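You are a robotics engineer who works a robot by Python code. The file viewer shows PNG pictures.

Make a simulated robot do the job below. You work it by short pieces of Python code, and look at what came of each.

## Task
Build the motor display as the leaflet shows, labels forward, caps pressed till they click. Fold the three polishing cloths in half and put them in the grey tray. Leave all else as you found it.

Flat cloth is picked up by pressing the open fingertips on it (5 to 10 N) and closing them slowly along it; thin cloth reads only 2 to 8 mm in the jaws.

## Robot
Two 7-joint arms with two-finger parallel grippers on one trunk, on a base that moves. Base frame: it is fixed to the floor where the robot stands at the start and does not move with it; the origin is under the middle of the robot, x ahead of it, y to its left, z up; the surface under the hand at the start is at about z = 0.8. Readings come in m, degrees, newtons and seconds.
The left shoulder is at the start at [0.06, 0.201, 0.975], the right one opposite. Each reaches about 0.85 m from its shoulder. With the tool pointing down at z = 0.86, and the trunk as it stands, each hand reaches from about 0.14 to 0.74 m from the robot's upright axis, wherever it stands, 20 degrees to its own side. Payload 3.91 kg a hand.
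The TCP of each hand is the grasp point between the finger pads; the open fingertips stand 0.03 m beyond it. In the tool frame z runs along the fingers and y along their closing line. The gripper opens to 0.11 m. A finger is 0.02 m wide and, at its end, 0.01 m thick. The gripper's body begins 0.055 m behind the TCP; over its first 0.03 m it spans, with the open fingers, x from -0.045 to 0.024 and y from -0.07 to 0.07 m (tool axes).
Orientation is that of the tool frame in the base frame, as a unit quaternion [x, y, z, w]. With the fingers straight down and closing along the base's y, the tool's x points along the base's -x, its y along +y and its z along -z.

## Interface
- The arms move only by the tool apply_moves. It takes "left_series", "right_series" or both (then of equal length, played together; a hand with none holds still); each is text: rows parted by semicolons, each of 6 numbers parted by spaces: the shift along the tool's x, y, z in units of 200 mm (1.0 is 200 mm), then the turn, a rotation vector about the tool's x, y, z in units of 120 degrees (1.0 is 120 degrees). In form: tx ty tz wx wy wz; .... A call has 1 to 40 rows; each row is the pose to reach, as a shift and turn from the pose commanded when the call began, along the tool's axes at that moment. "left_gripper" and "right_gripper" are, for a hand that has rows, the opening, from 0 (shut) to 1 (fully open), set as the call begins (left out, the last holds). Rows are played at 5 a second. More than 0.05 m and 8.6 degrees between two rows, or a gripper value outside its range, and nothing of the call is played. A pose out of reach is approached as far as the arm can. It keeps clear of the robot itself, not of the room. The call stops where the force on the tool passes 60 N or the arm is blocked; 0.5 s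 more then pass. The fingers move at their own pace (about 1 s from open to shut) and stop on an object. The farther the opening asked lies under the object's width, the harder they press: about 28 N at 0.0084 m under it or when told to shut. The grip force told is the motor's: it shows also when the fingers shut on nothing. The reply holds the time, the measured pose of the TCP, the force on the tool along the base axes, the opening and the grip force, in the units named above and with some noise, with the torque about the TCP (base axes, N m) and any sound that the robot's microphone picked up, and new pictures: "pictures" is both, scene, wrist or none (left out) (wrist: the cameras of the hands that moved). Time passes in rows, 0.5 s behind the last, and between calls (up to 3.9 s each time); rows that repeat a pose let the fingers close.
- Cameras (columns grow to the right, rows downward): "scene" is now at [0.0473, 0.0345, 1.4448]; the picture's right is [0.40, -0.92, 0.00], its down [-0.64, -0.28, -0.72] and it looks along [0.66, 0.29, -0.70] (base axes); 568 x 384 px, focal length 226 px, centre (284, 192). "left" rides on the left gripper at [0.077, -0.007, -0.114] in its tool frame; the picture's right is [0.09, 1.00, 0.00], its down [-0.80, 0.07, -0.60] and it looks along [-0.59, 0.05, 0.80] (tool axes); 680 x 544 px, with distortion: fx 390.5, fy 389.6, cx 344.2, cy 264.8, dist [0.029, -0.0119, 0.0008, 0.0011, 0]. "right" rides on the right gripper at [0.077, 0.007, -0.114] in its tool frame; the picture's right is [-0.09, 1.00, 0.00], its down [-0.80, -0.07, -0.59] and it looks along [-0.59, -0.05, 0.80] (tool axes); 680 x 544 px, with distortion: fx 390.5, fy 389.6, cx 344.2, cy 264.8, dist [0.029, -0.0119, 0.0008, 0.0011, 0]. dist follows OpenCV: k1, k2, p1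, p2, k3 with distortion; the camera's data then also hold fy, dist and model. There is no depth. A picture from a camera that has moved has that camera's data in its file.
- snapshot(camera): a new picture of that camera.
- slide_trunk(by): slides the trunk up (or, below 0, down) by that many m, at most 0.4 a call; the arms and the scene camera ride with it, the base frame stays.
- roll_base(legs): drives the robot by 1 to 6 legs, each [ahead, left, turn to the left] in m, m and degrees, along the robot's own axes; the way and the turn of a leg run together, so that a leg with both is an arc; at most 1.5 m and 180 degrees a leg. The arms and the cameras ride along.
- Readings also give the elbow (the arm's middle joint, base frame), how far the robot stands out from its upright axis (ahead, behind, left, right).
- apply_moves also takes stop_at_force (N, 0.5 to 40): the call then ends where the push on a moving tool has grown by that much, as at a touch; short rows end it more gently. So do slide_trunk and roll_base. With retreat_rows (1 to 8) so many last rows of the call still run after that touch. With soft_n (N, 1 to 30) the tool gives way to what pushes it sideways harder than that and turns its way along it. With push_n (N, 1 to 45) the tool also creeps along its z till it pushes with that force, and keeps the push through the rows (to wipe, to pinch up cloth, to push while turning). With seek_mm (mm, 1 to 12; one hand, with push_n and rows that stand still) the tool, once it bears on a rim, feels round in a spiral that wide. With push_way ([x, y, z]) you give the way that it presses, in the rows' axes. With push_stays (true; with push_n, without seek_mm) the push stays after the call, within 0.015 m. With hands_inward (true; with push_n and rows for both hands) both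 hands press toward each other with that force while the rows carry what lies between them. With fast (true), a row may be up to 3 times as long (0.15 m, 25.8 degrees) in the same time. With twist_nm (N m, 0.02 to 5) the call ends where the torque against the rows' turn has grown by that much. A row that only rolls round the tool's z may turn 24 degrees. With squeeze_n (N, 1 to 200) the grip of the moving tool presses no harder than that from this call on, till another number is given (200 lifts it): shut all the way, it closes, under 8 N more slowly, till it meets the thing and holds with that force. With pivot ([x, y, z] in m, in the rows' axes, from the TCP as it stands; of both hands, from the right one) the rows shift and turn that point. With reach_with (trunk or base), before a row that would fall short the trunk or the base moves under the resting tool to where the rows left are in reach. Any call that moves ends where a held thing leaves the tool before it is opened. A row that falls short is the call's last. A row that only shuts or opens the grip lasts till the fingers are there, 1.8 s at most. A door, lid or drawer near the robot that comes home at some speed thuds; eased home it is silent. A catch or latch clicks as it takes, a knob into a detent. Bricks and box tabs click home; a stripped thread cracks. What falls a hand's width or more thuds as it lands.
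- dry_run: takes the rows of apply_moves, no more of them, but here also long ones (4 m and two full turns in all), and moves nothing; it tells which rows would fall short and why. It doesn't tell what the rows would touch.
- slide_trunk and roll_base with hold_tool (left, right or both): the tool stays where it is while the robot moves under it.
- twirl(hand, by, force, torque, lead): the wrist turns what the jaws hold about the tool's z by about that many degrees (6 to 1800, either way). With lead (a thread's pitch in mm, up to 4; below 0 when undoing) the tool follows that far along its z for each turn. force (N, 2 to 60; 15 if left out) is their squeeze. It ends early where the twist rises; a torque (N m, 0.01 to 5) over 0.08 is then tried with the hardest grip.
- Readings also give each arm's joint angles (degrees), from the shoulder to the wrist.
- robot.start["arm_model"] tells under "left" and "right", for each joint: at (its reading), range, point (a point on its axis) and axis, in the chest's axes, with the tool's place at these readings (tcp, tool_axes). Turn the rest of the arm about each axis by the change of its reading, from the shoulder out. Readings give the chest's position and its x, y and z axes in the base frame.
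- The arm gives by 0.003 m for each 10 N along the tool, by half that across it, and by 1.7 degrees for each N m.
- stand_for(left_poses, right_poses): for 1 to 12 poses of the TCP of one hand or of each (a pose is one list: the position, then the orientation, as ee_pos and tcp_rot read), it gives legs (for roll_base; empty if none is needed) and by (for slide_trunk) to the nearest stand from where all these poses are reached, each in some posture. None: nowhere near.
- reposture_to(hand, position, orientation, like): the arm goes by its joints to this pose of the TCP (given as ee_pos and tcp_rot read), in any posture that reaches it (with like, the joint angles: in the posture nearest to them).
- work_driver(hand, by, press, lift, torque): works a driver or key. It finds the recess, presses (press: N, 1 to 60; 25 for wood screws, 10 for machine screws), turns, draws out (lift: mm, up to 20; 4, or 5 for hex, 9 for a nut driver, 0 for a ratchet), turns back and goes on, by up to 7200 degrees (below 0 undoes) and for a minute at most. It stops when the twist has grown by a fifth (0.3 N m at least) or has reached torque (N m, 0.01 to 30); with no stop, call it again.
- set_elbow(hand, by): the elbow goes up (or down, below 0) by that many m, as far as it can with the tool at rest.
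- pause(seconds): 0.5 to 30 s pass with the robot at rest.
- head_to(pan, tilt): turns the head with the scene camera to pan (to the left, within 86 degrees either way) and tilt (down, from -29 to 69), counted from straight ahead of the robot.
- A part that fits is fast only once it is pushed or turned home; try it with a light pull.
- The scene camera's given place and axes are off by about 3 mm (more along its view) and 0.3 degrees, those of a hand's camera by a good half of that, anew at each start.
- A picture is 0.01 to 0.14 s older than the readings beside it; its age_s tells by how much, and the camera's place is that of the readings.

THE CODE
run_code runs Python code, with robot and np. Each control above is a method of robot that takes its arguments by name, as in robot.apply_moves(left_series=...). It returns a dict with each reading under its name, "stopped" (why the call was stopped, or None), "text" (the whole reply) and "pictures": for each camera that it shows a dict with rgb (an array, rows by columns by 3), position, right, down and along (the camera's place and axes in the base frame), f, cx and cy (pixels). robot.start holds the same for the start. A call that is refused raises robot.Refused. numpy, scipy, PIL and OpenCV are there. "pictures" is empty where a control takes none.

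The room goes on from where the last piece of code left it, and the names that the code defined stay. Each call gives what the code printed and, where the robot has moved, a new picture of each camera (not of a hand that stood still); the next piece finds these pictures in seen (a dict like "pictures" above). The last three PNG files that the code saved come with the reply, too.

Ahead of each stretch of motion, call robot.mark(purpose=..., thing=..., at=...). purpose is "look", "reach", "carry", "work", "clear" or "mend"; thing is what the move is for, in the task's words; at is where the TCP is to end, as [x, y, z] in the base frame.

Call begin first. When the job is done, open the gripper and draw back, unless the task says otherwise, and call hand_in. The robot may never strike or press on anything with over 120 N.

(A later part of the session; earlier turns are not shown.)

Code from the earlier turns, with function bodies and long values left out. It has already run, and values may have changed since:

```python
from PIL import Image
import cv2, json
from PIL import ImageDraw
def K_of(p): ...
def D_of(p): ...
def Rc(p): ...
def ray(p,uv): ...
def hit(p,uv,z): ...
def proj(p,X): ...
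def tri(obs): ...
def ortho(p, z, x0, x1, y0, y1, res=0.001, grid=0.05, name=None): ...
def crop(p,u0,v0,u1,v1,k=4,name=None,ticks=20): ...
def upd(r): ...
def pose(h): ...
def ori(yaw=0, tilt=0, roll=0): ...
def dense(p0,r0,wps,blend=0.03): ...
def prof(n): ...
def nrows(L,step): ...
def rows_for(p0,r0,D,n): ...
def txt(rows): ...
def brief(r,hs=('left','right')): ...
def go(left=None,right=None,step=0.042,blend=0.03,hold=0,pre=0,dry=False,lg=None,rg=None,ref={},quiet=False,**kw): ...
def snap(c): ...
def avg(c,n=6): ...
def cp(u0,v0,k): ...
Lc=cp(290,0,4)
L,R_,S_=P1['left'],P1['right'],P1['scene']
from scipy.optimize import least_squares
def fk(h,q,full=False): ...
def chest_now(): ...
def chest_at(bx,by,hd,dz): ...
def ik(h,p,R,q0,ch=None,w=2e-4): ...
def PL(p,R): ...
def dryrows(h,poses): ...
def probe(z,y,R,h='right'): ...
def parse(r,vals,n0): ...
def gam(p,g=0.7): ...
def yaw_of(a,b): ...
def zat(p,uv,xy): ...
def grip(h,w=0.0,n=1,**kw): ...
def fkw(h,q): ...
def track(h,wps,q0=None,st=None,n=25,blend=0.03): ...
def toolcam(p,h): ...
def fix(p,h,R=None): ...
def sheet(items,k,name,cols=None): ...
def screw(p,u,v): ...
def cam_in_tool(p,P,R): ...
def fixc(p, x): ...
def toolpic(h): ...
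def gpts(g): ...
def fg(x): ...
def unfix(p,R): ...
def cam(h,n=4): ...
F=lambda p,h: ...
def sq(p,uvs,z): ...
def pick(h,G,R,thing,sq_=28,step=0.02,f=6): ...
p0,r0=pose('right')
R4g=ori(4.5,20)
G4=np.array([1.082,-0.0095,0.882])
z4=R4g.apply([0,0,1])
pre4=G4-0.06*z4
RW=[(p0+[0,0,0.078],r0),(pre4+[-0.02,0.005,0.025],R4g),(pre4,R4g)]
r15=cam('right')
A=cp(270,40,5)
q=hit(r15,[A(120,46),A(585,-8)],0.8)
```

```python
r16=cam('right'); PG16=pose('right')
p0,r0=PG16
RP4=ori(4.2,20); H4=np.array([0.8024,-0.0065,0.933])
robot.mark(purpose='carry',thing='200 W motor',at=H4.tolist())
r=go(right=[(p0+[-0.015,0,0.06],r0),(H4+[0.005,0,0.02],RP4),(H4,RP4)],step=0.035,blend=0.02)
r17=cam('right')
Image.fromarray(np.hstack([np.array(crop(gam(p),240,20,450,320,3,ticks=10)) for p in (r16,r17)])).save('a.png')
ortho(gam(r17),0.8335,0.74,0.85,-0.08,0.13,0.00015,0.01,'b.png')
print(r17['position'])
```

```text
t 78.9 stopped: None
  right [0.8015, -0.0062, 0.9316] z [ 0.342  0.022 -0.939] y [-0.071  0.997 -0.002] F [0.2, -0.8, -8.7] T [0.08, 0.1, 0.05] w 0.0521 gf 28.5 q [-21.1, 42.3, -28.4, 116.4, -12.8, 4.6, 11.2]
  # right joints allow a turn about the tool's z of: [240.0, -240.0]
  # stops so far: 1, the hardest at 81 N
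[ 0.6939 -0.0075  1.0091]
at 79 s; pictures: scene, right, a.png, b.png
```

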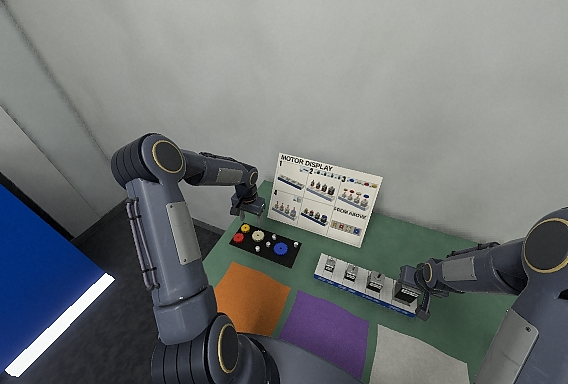

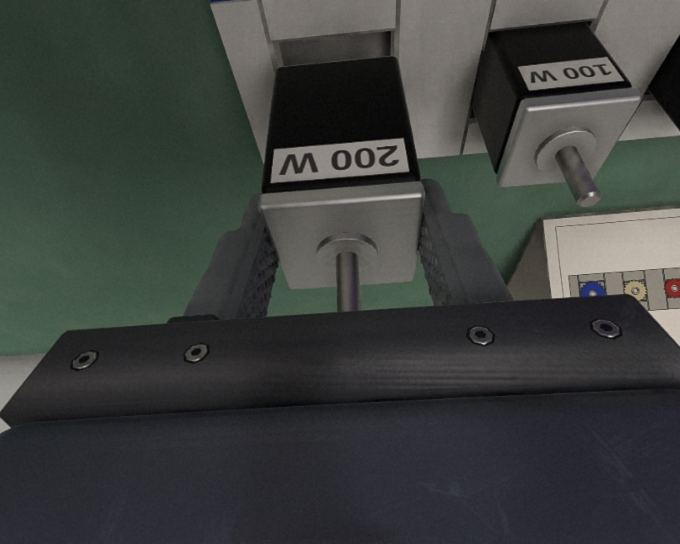

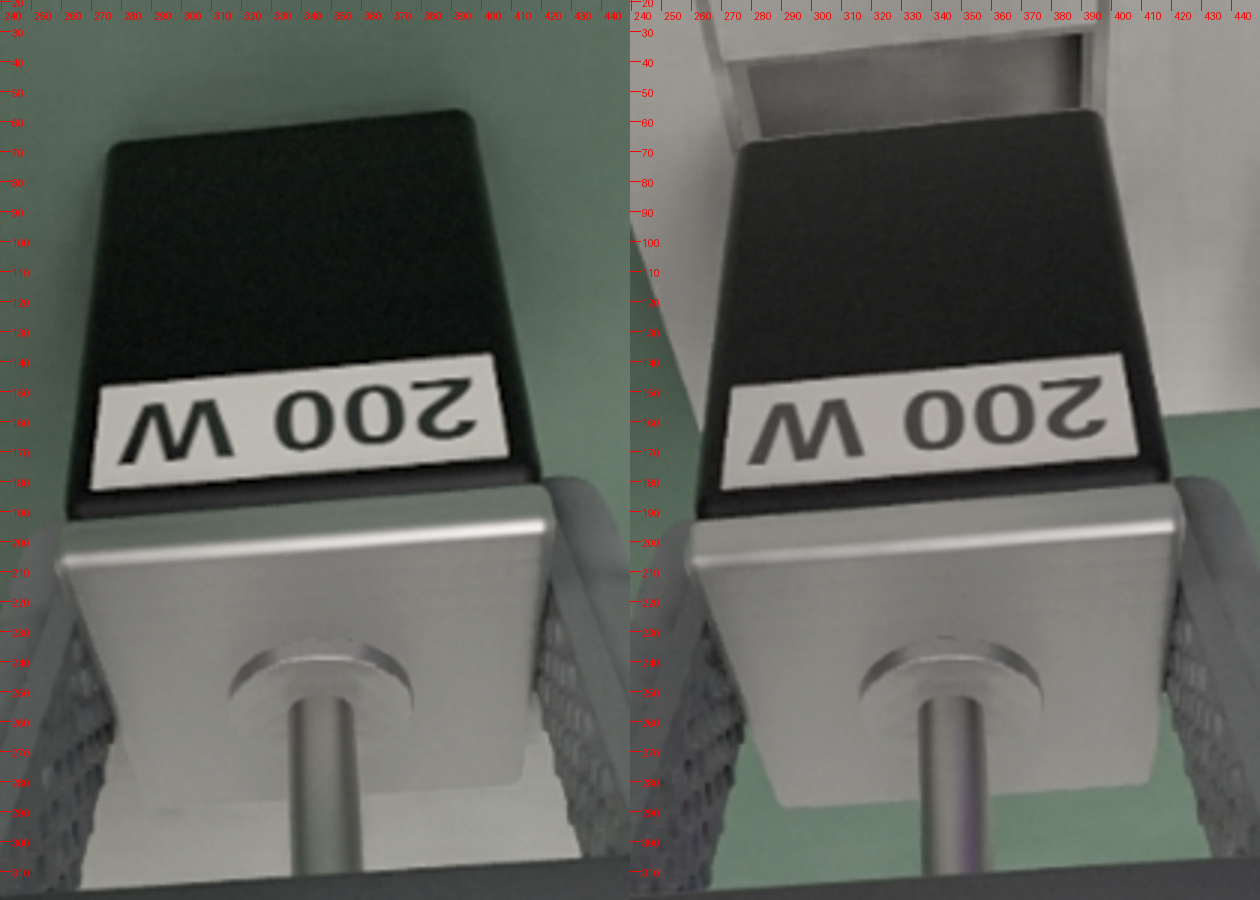

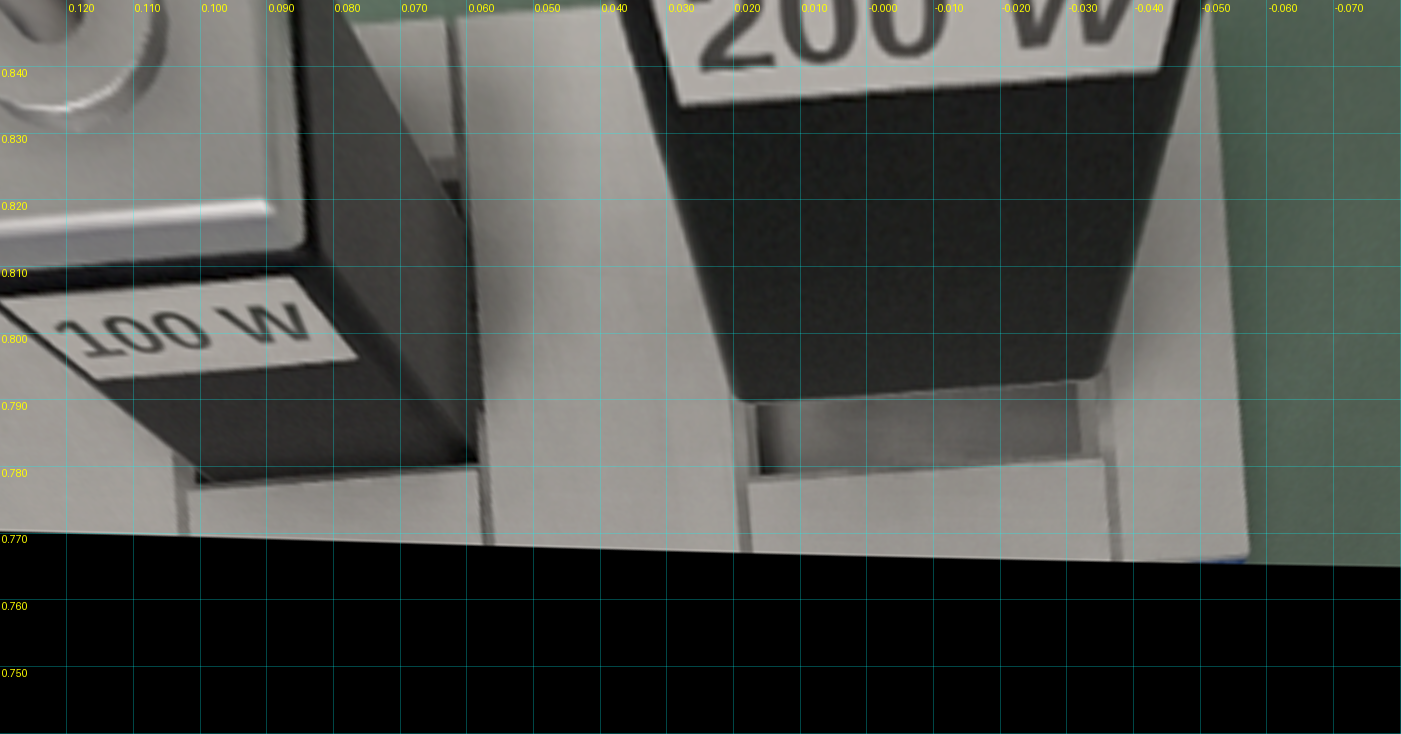

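```python
T4=np.array([0.8021,-0.0069,0.894])
robot.mark(purpose='carry',thing='200 W motor',at=T4.tolist())
r=go(right=[(T4+[0,0,0.028],RP4),(T4,RP4)],step=0.008,blend=0.004,stop_at_force=10)
```

```text
t 80.8 stopped: None
  right [0.8032, -0.0065, 0.8978] z [ 0.344  0.024 -0.939] y [-0.071  0.997 -0.   ] F [1.4, -1.0, 0.4] T [0.13, 0.15, 0.07] w 0.0521 gf 28.0 q [-18.0, 48.0, -26.9, 115.2, -12.4, -0.5, 11.1]
  # right joints allow a turn about the tool's z of: [270.0, -270.0]
  # stops so far: 1, the hardest at 81 N
at 81 s; pictures: scene, right
```

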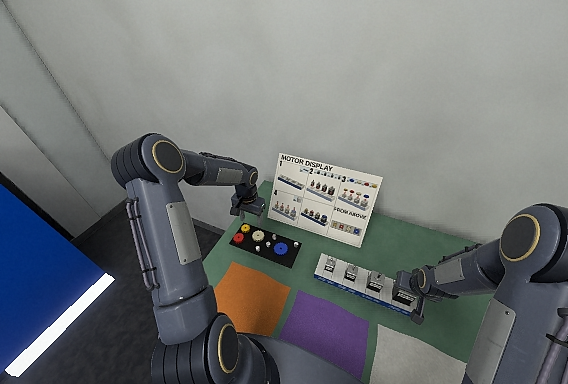

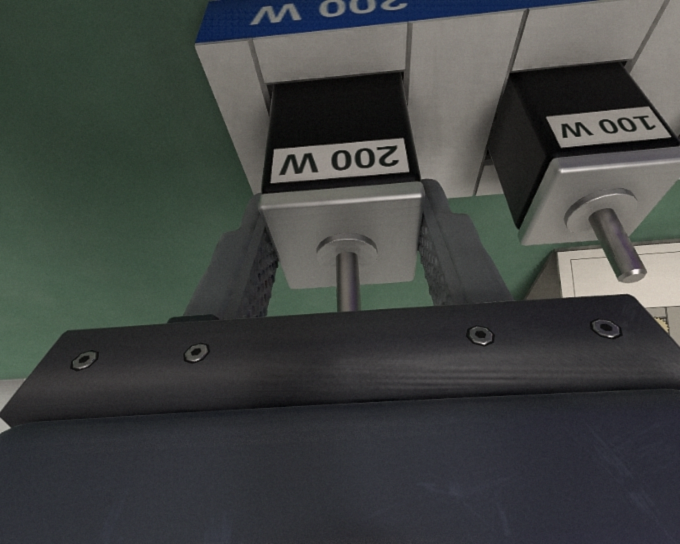

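```python
l10=cam('left',6)
crop(gam(l10),270,30,510,220,6,'a.png',10)
crop(gam(l10),60,30,320,200,5,'b.png',10)
```

```text
at 81 s; pictures: a.png, b.png
```

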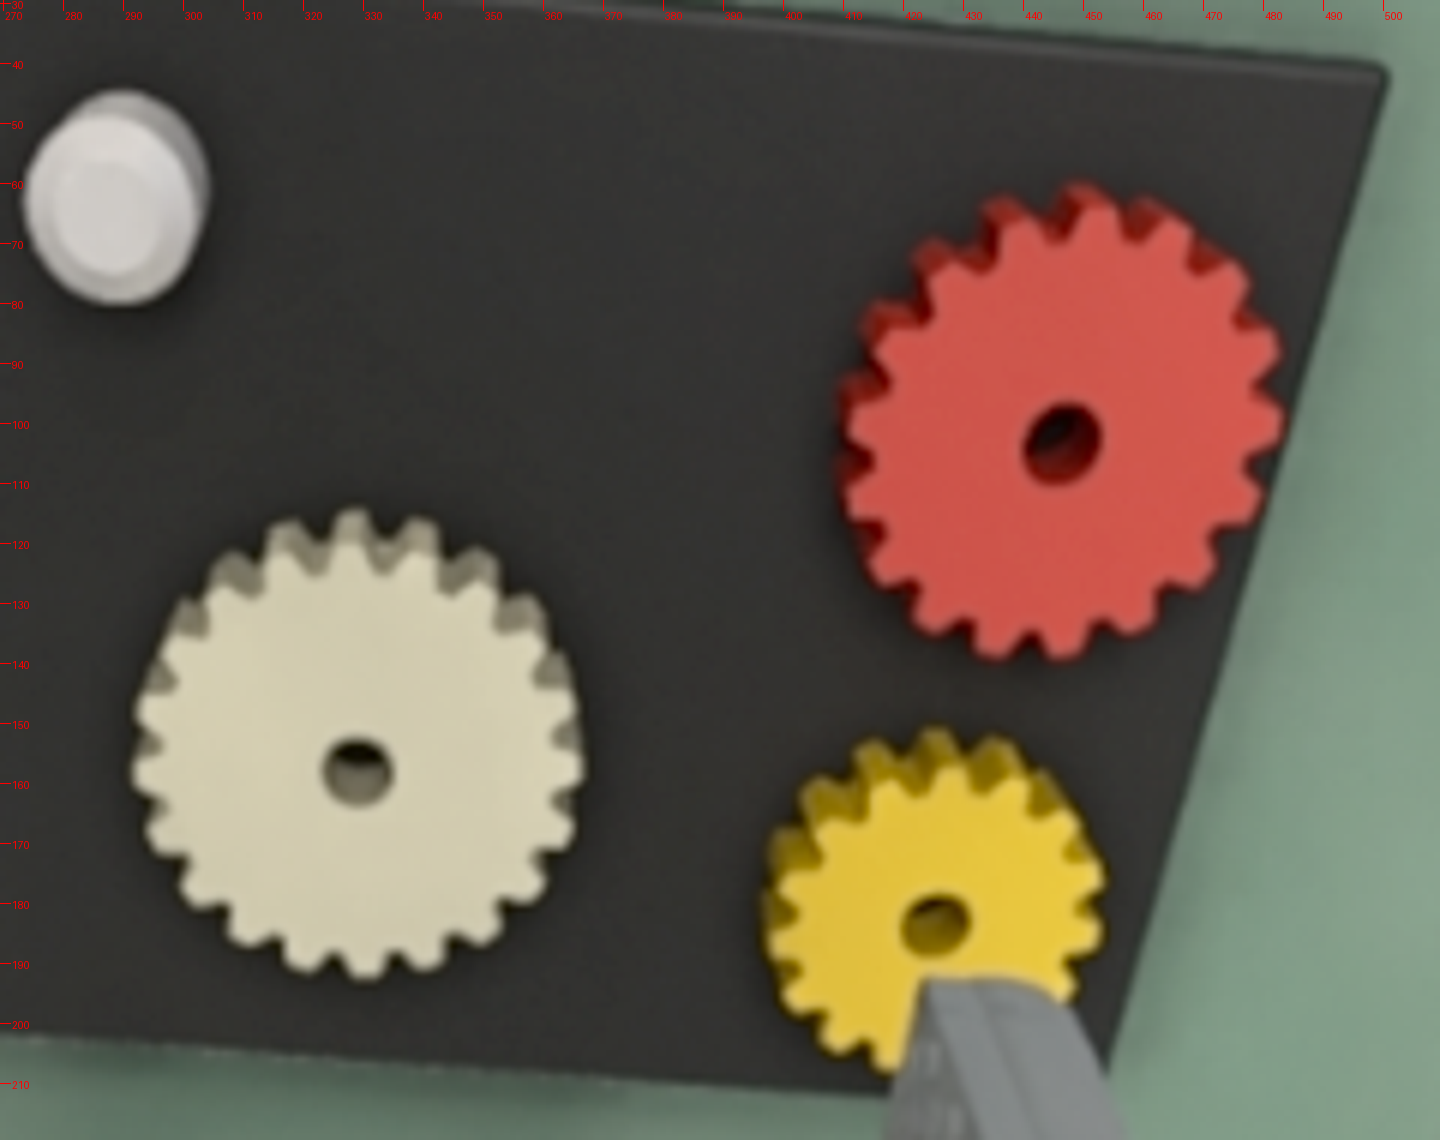

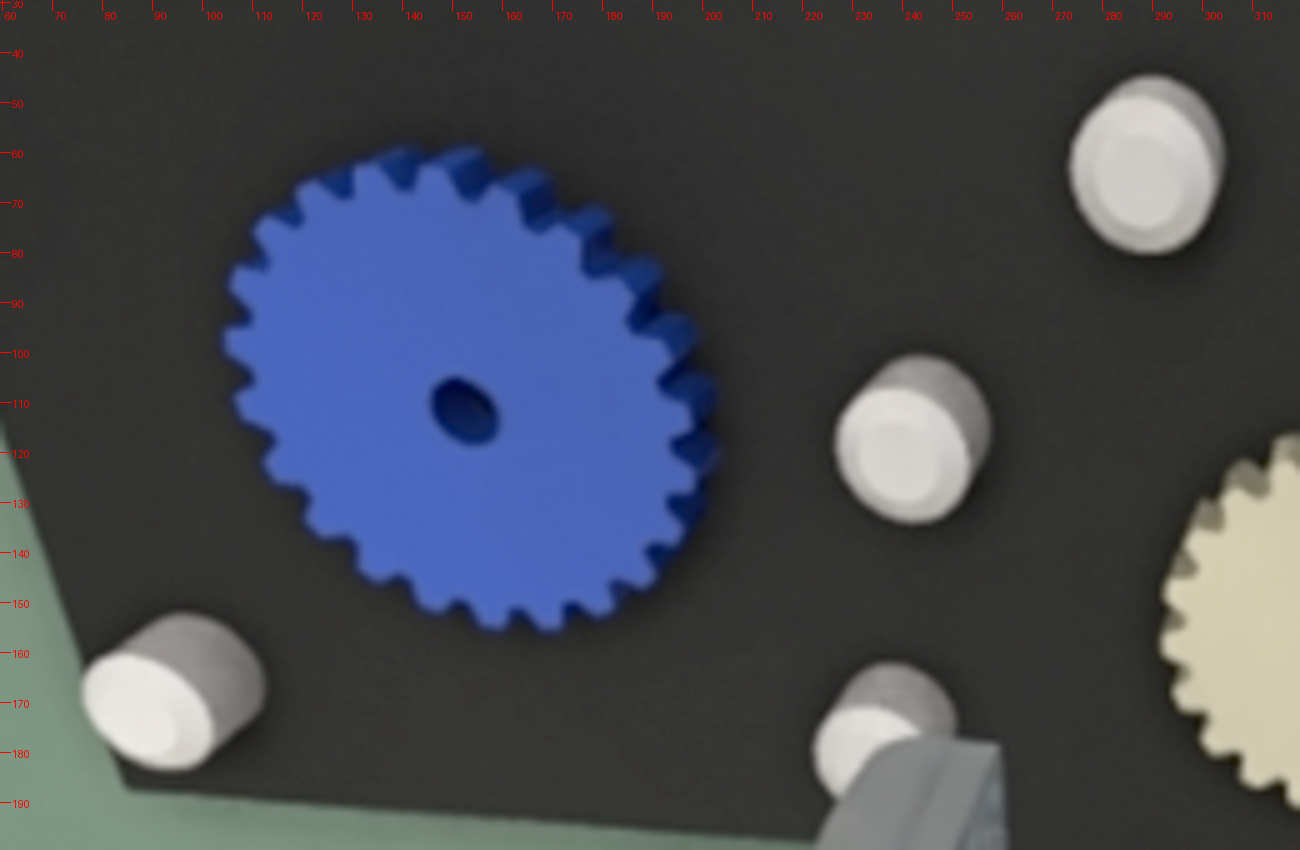

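```python
A=cp(270,30,6);B=cp(60,30,5); l1=F(L,'left')
for n,a,b in [('yellow',A(936,926),Lc(1035,319)),('red',A(1062,444),Lc(1168,153)),('cream',A(358,772),Lc(775,273)),('blue',B(465,411),Lc(320,196)),
  ('cap a',B(1138,182),Lc(733,103)),('cap b',B(898,463),Lc(556,219)),('cap d',B(138,722),Lc(122,325)),('mat corner',B(124,790),Lc(68,317))]:
    X,res=tri([(l10,a),(l1,b)]); print(n,X,res,hit(l10,a,0.815))
ortho(gam(l10),0.8155,0.71,0.86,0.36,0.67,0.00022,0.01,'a.png')
# gear thickness from the tooth edges
print(zat(l1,Lc(326,55),hit(l1,Lc(326,103),0.8155)[:2]), zat(l1,Lc(125,250),hit(l1,Lc(123,322),0.823)[:2]-[0.009,0]))
```

```text
yellow [0.8036 0.6241 0.8211] [0.0006 0.0006] [0.8058 0.6264 0.815 ]
red [0.7502 0.6218 0.8207] [0.0005 0.0005] [0.7511 0.6239 0.815 ]
cream [0.7965 0.5552 0.8203] [0.0008 0.0008] [0.7981 0.556  0.815 ]
blue [0.7853 0.442  0.8201] [0.001 0.001] [0.7864 0.4407 0.815 ]
cap a [0.7445 0.5238 0.824 ] [0.0005 0.0005] [0.7459 0.5233 0.815 ]
cap b [0.781  0.4965 0.8243] [0.0005 0.0005] [0.7838 0.495  0.815 ]
cap d [0.833  0.3955 0.8241] [0.0005 0.0005] [0.8375 0.3904 0.815 ]
mat corner [0.8543 0.3798 0.807 ] [0.0011 0.0011] [0.8487 0.3861 0.815 ]
0.8032127764071033 0.8088421189003048
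at 81 s; pictures: a.png
```

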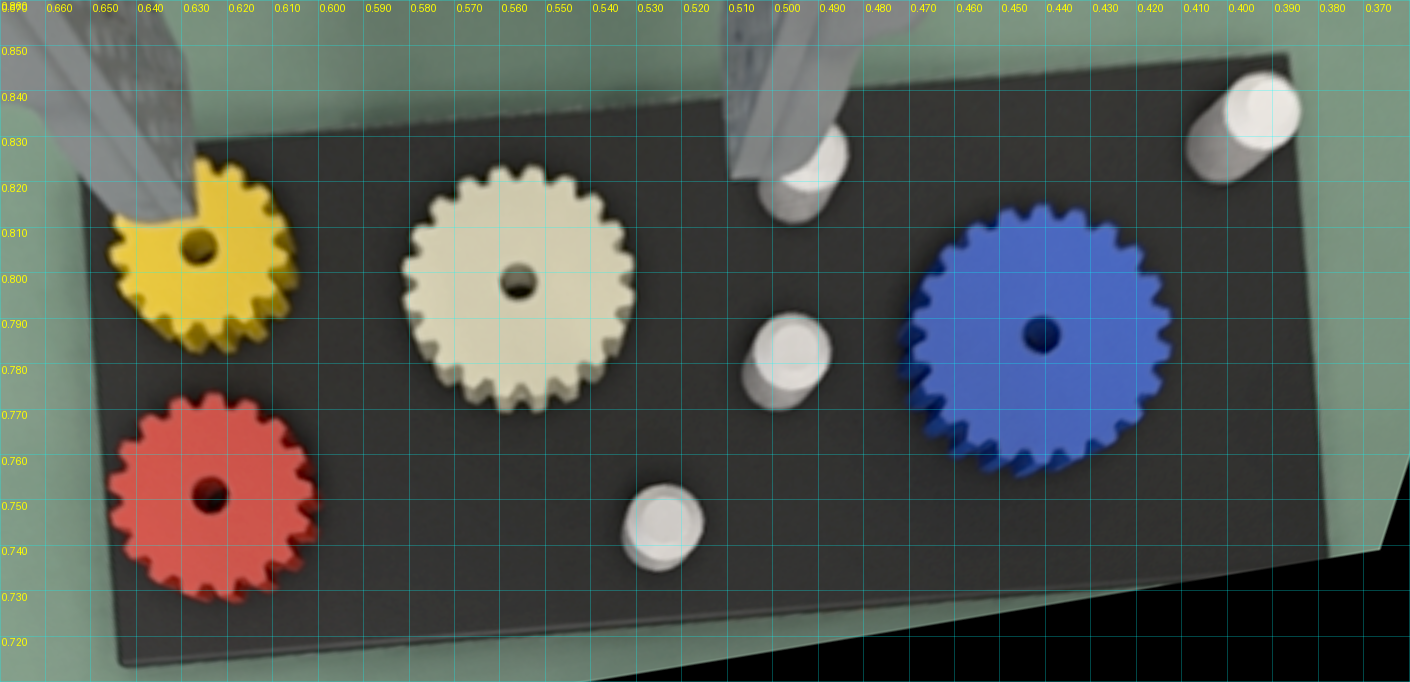

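```python
p0,r0=pose('right')
RW=[(p0+[-0.012,0,0.07],r0),([0.76,-0.08,1.0],ori(4,8)),([0.66,-0.22,1.0],ori(4,0))]
RV=ori(4.2,0)
LW=[([0.8048,0.6253,0.90],RV),([0.8048,0.6253,0.875],RV)]
robot.mark(purpose='reach',thing='yellow gear',at=[0.8048,0.6253,0.875])
r=go(LW,RW,lg=0.054,rg=0.08,pre=2,step=0.035,blend=0.02)
l18=cam('left',5)
crop(gam(l18),150,40,420,220,5,'a.png',10)
```

```text
t 85.4 stopped: None
  left [0.8054, 0.6245, 0.8756] z [ 0.    -0.002 -1.   ] y [-0.074  0.997 -0.002] F [0.0, 0.3, 0.4] T [-0.06, -0.01, 0.0] w 0.0536 gf 0.1 q [33.2, 52.5, 10.7, 75.7, -36.0, 48.4, -3.3]
  right [0.6607, -0.2204, 0.9962] z [-0.002  0.004 -1.   ] y [-0.072  0.997  0.004] F [0.0, -0.3, -0.1] T [0.03, 0.01, 0.0] w 0.0798 gf 0.0 q [8.2, 15.2, -29.7, 117.5, -13.8, 38.1, -26.7]
  # left joints allow a turn about the tool's z of: [180.0, -230.0]
  # right joints allow a turn about the tool's z of: [270.0, -160.0]
  # stops so far: 1, the hardest at 81 N
at 85 s; pictures: scene, right, left, a.png
```

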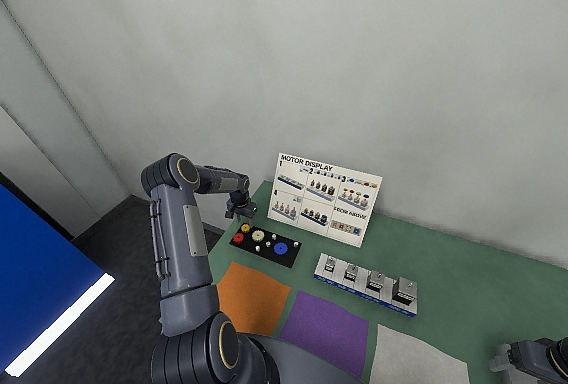

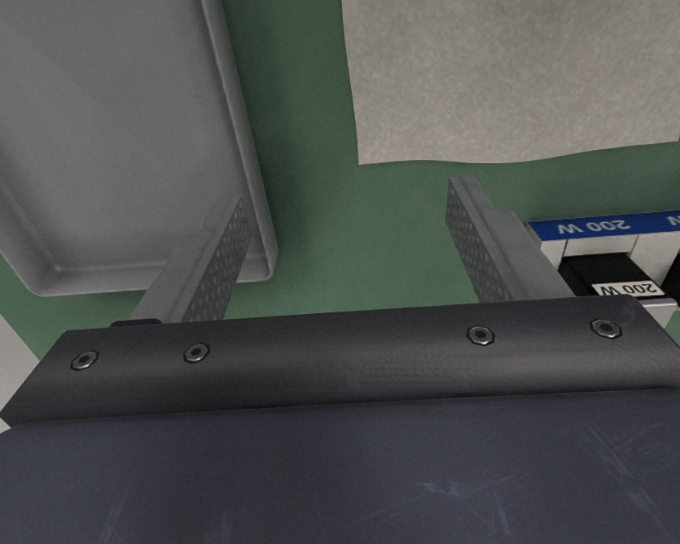

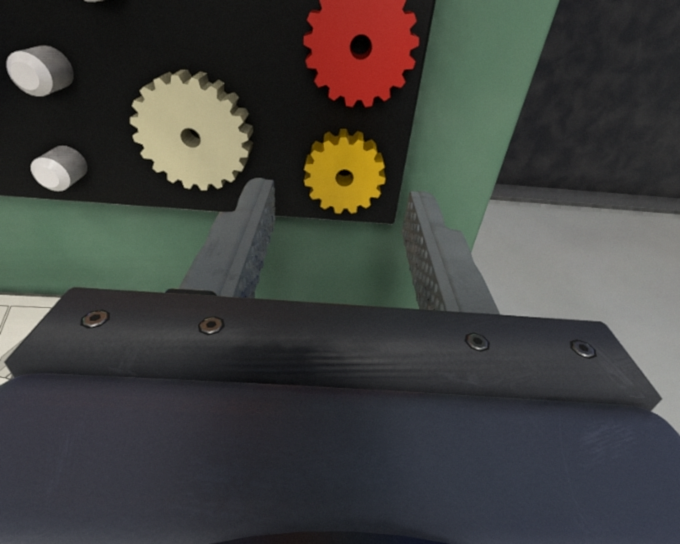

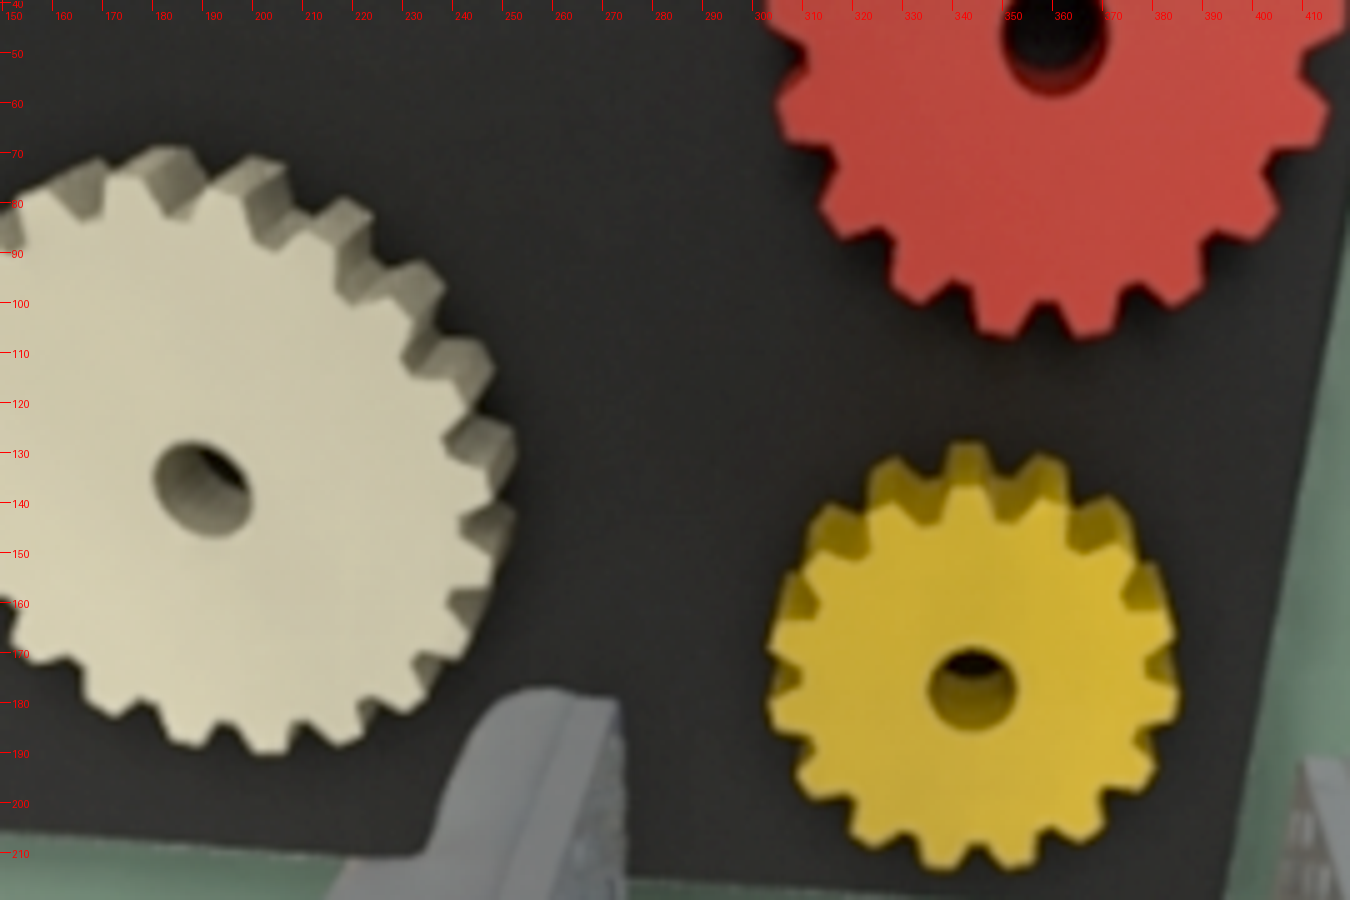

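```python
A2=cp(150,40,5)
def circ(p,c0,r0,z,dr=0.0012,sign=0,arc=(0,360),n=72,chan=None,show=None):
    # fit a level circle at height z to the strongest radial edges
    g=p['rgb'].astype(np.float32); c=np.array(c0[:2],float); r=r0
    for it in range(4):
        th=np.radians(np.linspace(arc[0],arc[1],n,endpoint=False)); rr=r+np.linspace(-dr,dr,41)
        X=np.stack([c[0]+np.outer(np.cos(th),rr),c[1]+np.outer(np.sin(th),rr),np.full((n,41),z)],-1)
        uv=proj(p,X.reshape(-1,3)).astype(np.float32).reshape(n,41,2)
        v=cv2.remap(g,uv[...,0],uv[...,1],cv2.INTER_CUBIC)
        v=cv2.GaussianBlur(v,(7,1),1.5)
        d=np.gradient(v,axis=1); d=np.linalg.norm(d,axis=2) if sign==0 else sign*d.sum(2)
        k=d.argmax(1); pts=X[np.arange(n),k,:2]
        o=least_squares(lambda x:np.linalg.norm(pts-x[:2],axis=1)-x[2],np.r_[c,r],loss='cauchy',f_scale=1e-4,x_scale=1e-3)
        c=o.x[:2]; r=o.x[2]
    return np.r_[c,z],r,np.median(np.abs(o.fun))
def hole(p,uv,z,r0=0.0042):
    c,r,e=circ(p,hit(p,uv,z),r0,z,sign=1); return c,r,e,proj(p,c)[0]
for n,a,b in [('yellow',A(936,926),A2(972,689)),('red',A(1062,444),A2(1055,35)),('cream',A(358,772),A2(203,489))]:
    h1=hole(l10,a,0.818);h2=hole(l18,b,0.818); print(n,h1[:3],h2[:3],*tri([(l10,h1[3]),(l18,h2[3])]))
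for zt in (0.816,0.818,0.82):
    print(zt,zat(l18,A2(966,441),hit(l18,A2(966,486),zt)[:2]),zat(l18,A2(512,425),hit(l18,A2(468,412),zt)[:2]))
print('mat corner',*tri([(l18,(394.5,223)),(l10,(452,214))]))
```

```text
yellow (array([0.8047, 0.6256, 0.818 ]), np.float64(0.004030861539755756), np.float64(9.216624207885769e-05)) (array([0.8046, 0.6259, 0.818 ]), np.float64(0.00421630549776117), np.float64(5.7337186532582535e-05)) [0.8054 0.626  0.8163] [0. 0.]
red (array([0.7506, 0.6231, 0.818 ]), np.float64(0.004056807822299165), np.float64(0.00010140013478433709)) (array([0.7507, 0.6235, 0.818 ]), np.float64(0.004199344701859177), np.float64(5.8261026653585145e-05)) [0.751  0.6236 0.816 ] [0. 0.]
cream (array([0.7971, 0.5559, 0.818 ]), np.float64(0.004080078964768289), np.float64(8.8929350836966e-05)) (array([0.7972, 0.5563, 0.818 ]), np.float64(0.004202277231858839), np.float64(5.863551103706989e-05)) [0.7976 0.5559 0.8168] [0. 0.]
0.816 0.8033185259905592 0.81241414752293
0.818 0.8054647422444785 0.8144554920792421
0.82 0.8076109584983977 0.8164968366355543
mat corner [0.8344 0.6592 0.7997] [0.0005 0.0005]
at 85 s; pictures: none, as the robot has not moved
```

```python
r=pick('left',[0.8053,0.626,0.836],RV,'yellow gear',sq_=25)
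l19=cam('left',5); PG=pose('left')
crop(gam(l19),270,140,420,270,7,'a.png',10)
```

```text
t 87.5 stopped: None
  left [0.8052, 0.6265, 0.838] z [ 0.002  0.    -1.   ] y [-0.074  0.997 -0.   ] F [0.4, 0.3, 2.9] T [-0.03, 0.09, 0.0] w 0.0536 gf 0.0 q [33.7, 57.2, 9.4, 73.7, -36.8, 45.2, -3.3]
  # left joints allow a turn about the tool's z of: [180.0, -230.0]
  # stops so far: 1, the hardest at 81 N
t 88.5 stopped: None
  left [0.8057, 0.6262, 0.8381] z [ 0.  0. -1.] y [-0.074  0.997  0.   ] F [0.0, 0.8, 5.4] T [-0.07, 0.04, 0.0] w 0.0346 gf 14.9 q [33.6, 57.3, 9.3, 73.5, -36.8, 45.3, -3.3]
  # left joints allow a turn about the tool's z of: [180.0, -230.0]
  # stops so far: 1, the hardest at 81 N
at 88 s; pictures: scene, left, a.png
```

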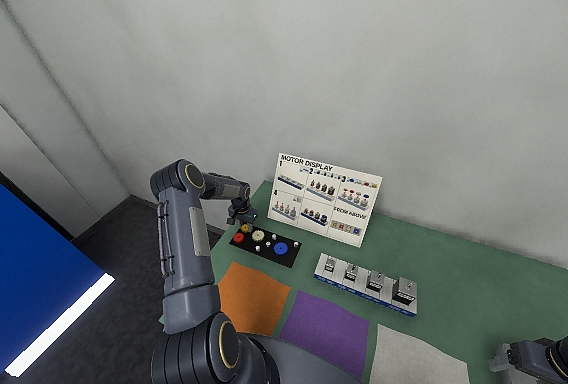

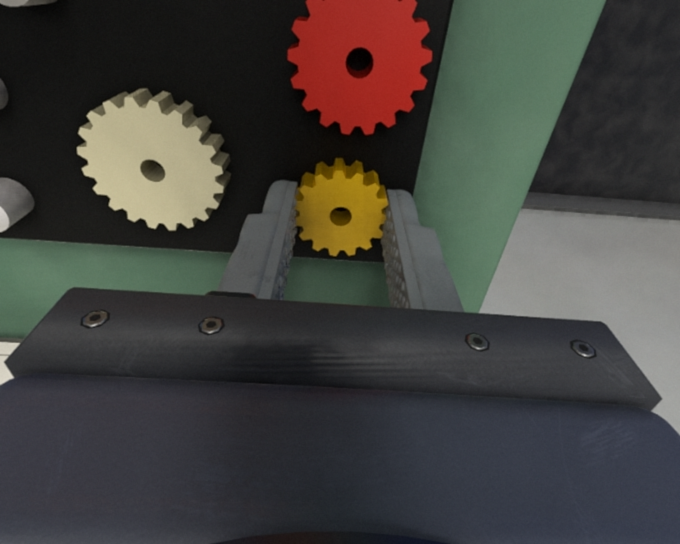

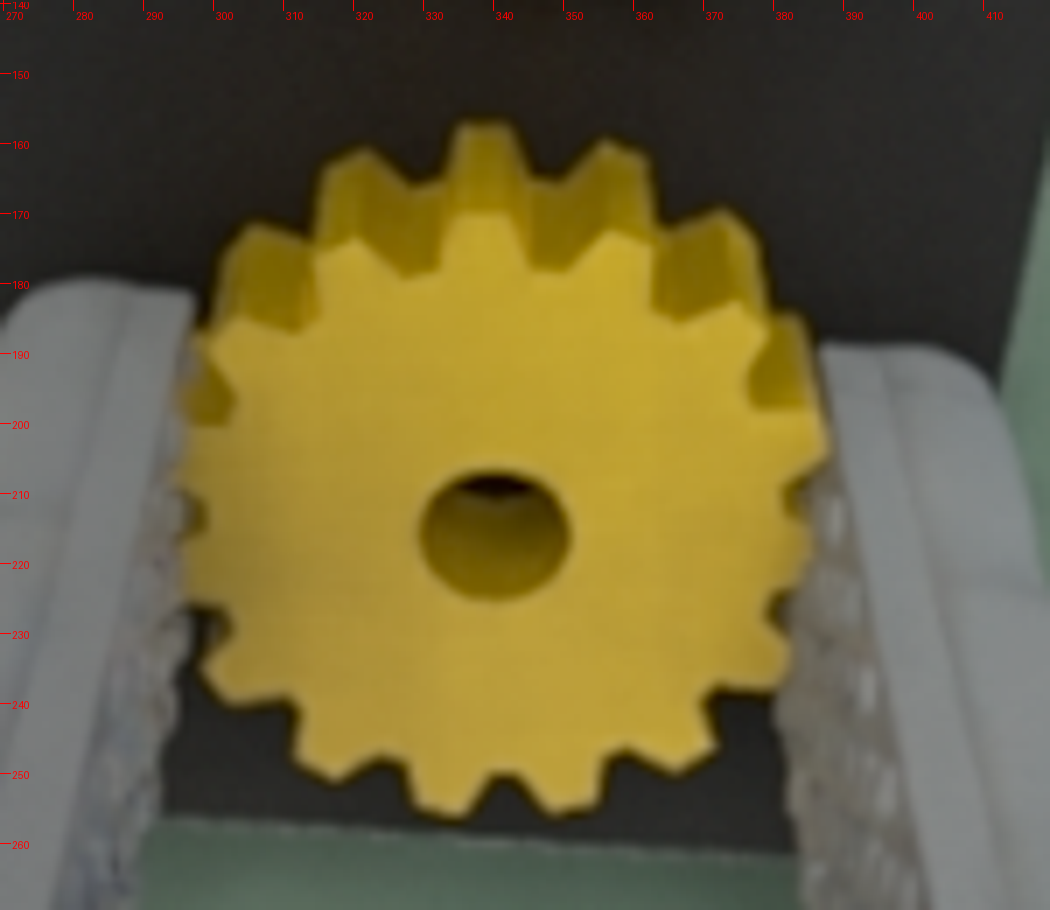

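```python
A3=cp(270,140,7)
for n,a,b,c_ in [('yellow',A(936,926),A2(972,689),A3(495,535)),('red',A(1062,444),A2(1055,35),(359,62)),('cream',A(358,772),A2(203,489),(152,171))]:
    hs=[hole(p,u,0.817) for p,u in ((l10,a),(l18,b),(l19,c_))]
    print(n,[ (h[0][:2].round(4),round(h[1],5)) for h in hs],*tri([(p,h[3]) for p,h in zip((l10,l18,l19),hs)]),tri([(l18,hs[1][3]),(l19,hs[2][3])])[0])
print(zat(l19,A3(485,121),hit(l19,A3(487,212),0.817)[:2]))
print(l19['position'],PG[0])
for pt in ([0.0094,0.0173,0.0296],[0.0094,-0.0173,0.0296]): print(proj(l19,PG[0]+PG[1].apply(pt)))
print(A3(196,293),A3(819,343))
```

```text
yellow [(array([0.8051, 0.6259]), np.float64(0.00404)), (array([0.8051, 0.626 ]), np.float64(0.00424)), (array([0.8051, 0.6261]), np.float64(0.00426))] [0.8053 0.626  0.8165] [0.0001 0.     0.0001] [0.8049 0.626  0.8175]
red [(array([0.7508, 0.6234]), np.float64(0.00408)), (array([0.7508, 0.6236]), np.float64(0.00422)), (array([0.7508, 0.6234]), np.float64(0.00425))] [0.7509 0.6235 0.8163] [0.     0.0001 0.0001] [0.751  0.6236 0.8155]
cream [(array([0.7975, 0.556 ]), np.float64(0.00406)), (array([0.7976, 0.556 ]), np.float64(0.00423)), (array([0.7975, 0.5558]), np.float64(0.00425))] [0.7975 0.5559 0.8171] [0.     0.0001 0.0001] [0.7973 0.5561 0.8176]
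0.8043513038776896
[0.7297 0.6154 0.952 ] [0.8057 0.6262 0.8381]
[[385.5439 189.6992]]
[[298.7933 182.6947]]
(297.5, 181.35714285714286) (386.5, 188.5)
at 88 s; pictures: none, as the robot has not moved
```

```python
p0,r0=pose('left')
H=np.array([0.794,0.241,0.975])
robot.mark(purpose='carry',thing='yellow gear',at=H.tolist())
r=go(left=[(p0+[0,-0.01,0.07],RV),(H+[0,0.06,0.005],RV),(H,RV)],step=0.044,blend=0.03)
l20=cam('left',6); PH=pose('left')
crop(gam(l20),270,90,420,270,6,'a.png',10)
crop(gam(l20),0,70,290,220,5,'b.png',10)
```

```text
t 91.8 stopped: None
  left [0.7932, 0.2407, 0.9717] z [-0.     0.006 -1.   ] y [-0.074  0.997  0.006] F [0.3, 0.5, 0.1] T [-0.07, 0.03, 0.0] w 0.0346 gf 24.7 q [-12.2, 50.0, 12.4, 92.2, -36.8, 52.5, 47.9]
  # left joints allow a turn about the tool's z of: [240.0, -190.0]
  # stops so far: 1, the hardest at 81 N
at 92 s; pictures: scene, left, a.png, b.png
```

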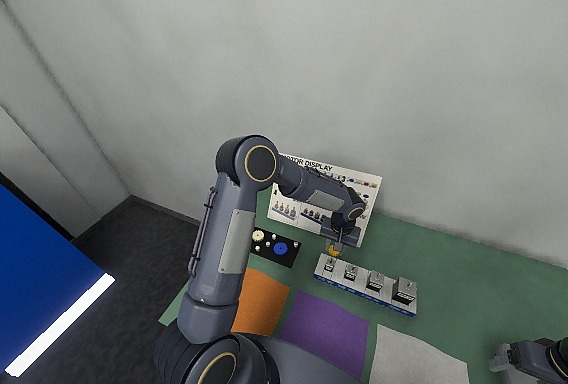

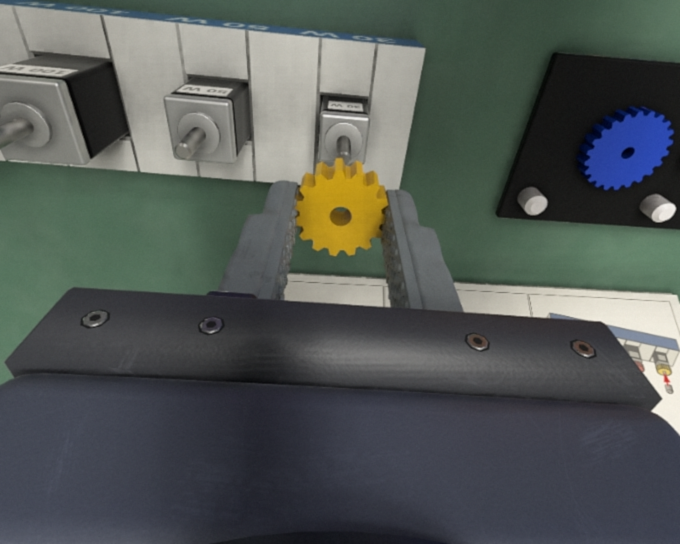

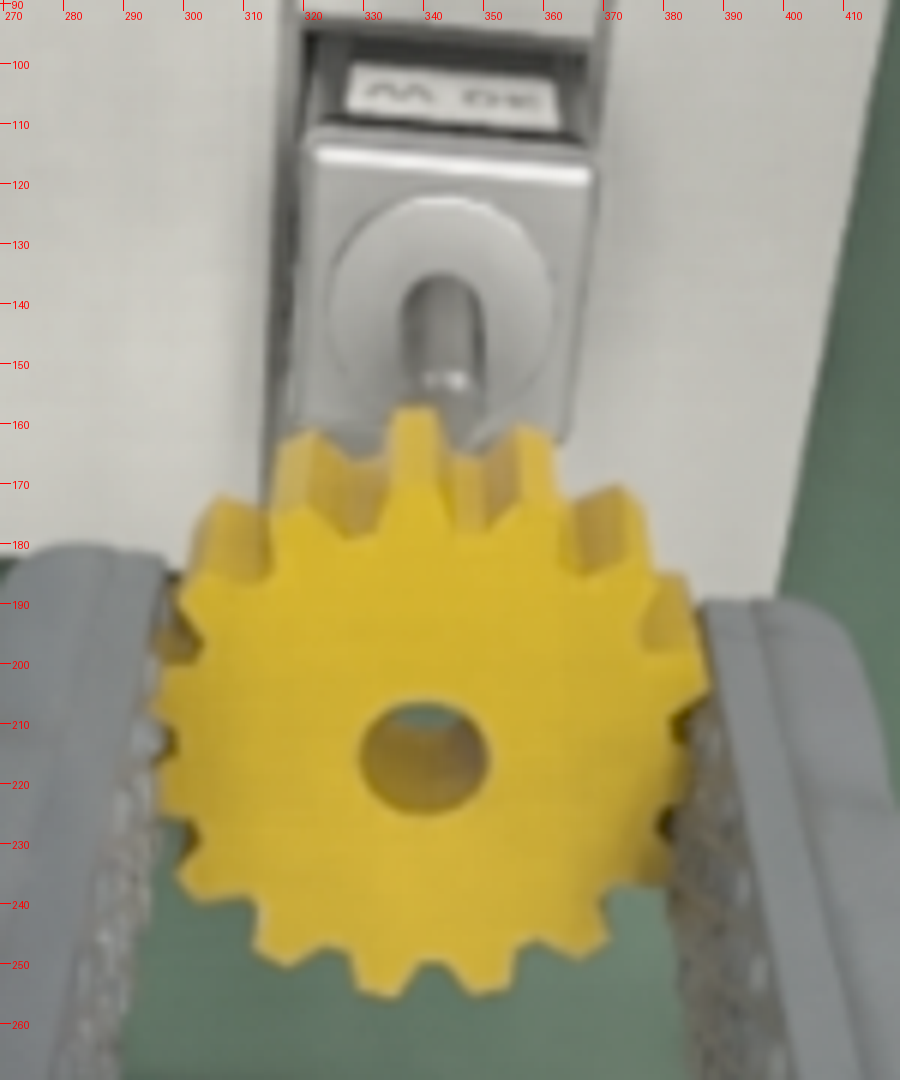

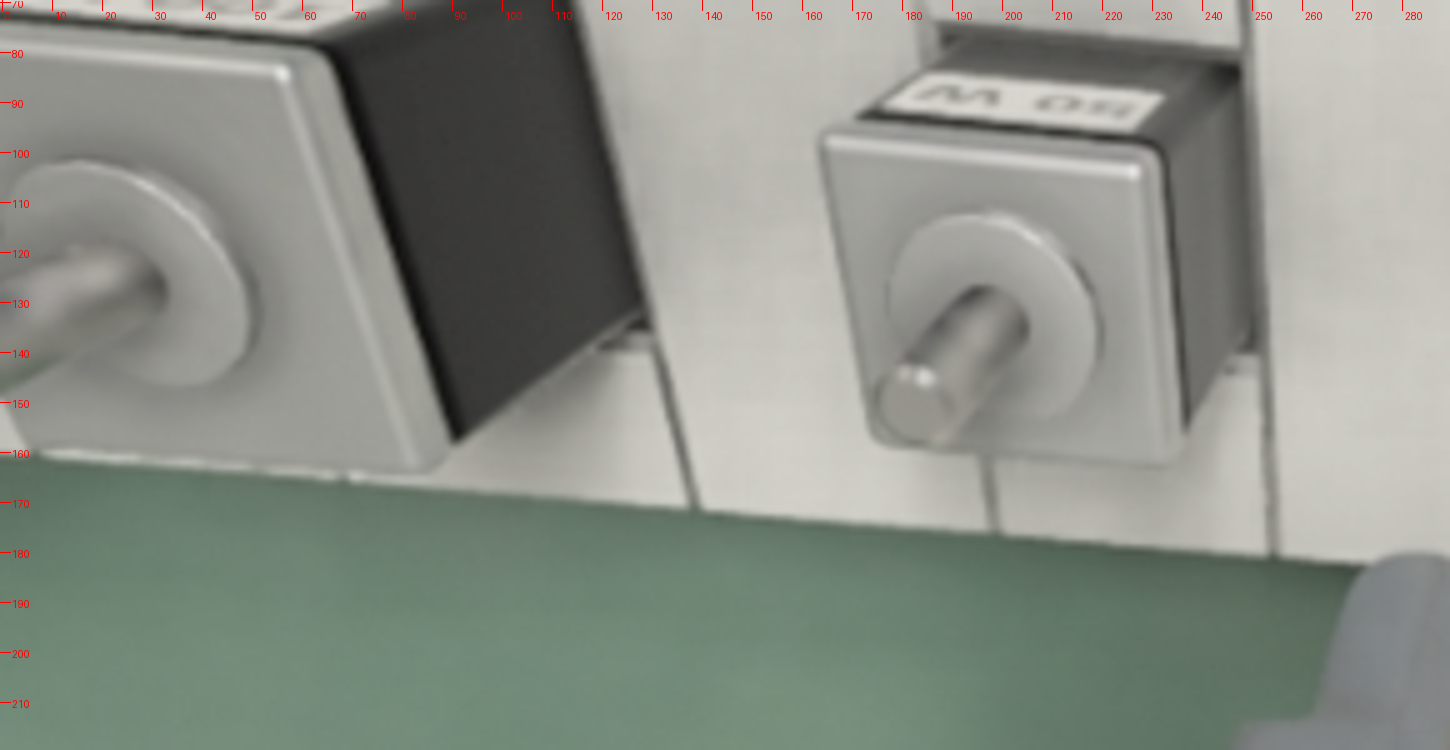

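```python
A=cp(270,90,6);B=cp(0,70,5)
def drawcirc(p,cs,box,k,name):
    im=crop(gam(p),*box,k,ticks=10); d=ImageDraw.Draw(im)
    for c,r,col in cs:
        th=np.linspace(0,2*np.pi,40,endpoint=False)
        uv=proj(p,np.array(c)+r*np.c_[np.cos(th),np.sin(th),0*th])
        for u,v in uv:
            X=(u-box[0]+.5)*k;Y=(v-box[1]+.5)*k; d.ellipse([X-1,Y-1,X+1,Y+1],fill=col)
    if name: im.save(name)
    return im
for z in (0.865,0.866,0.867):
    print('boss',circ(l20,hit(l20,A(441,308),z),0.011,z,dr=0.0008,arc=(70,290)),'root',circ(l20,hit(l20,A(442,315),z),0.004,z,dr=0.0008,sign=1,arc=(95,275)))
print('plate',hit(l20,[A(309,150),A(598,174)],0.8635))
print('50 tip',hit(l20,B(914,406),0.902),'boss',circ(l20,hit(l20,B(993,318),0.874),0.011,0.874,dr=0.0008,arc=(60,290)))
hz=PH[0][2]-0.0211
h=hole(l20,A(425,758),hz); print('bore',h[:3],h[0]-PH[0])
S1=circ(l20,hit(l20,A(441,308),0.866),0.011,0.866,dr=0.0008,arc=(70,290))[0]
drawcirc(l20,[(S1,0.011,'red'),(S1,0.004,'cyan'),(S1+[0,0,0.027],0.004,'blue'),(h[0],h[1],'red')],(300,100,390,235),9,'a.png')
```

```text
boss (array([0.7921, 0.2421, 0.865 ]), np.float64(0.010420484396215868), np.float64(6.217114829107015e-05)) root (array([0.7926, 0.2421, 0.865 ]), np.float64(0.0038905821662058443), np.float64(6.600507992288694e-05))
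boss (array([0.7917, 0.242 , 0.866 ]), np.float64(0.01037814511316475), np.float64(4.542281084328817e-05)) root (array([0.7922, 0.2421, 0.866 ]), np.float64(0.00386022340903399), np.float64(6.6166519606834e-05))
boss (array([0.7914, 0.242 , 0.867 ]), np.float64(0.010321584227436217), np.float64(6.058032314006957e-05)) root (array([0.7919, 0.242 , 0.867 ]), np.float64(0.003863360125041245), np.float64(7.039559378951106e-05))
plate [[0.7801 0.2278 0.8635]
 [0.778  0.2543 0.8635]]
50 tip [0.7966 0.1647 0.902 ] boss (array([0.7974, 0.1641, 0.874 ]), np.float64(0.010714865954602582), np.float64(9.085518043171377e-05))
bore (array([0.7927, 0.2409, 0.9506]), np.float64(0.004272326272206418), np.float64(5.3750670246807686e-05)) [-0.0005  0.0002 -0.0211]
at 92 s; pictures: a.png
```

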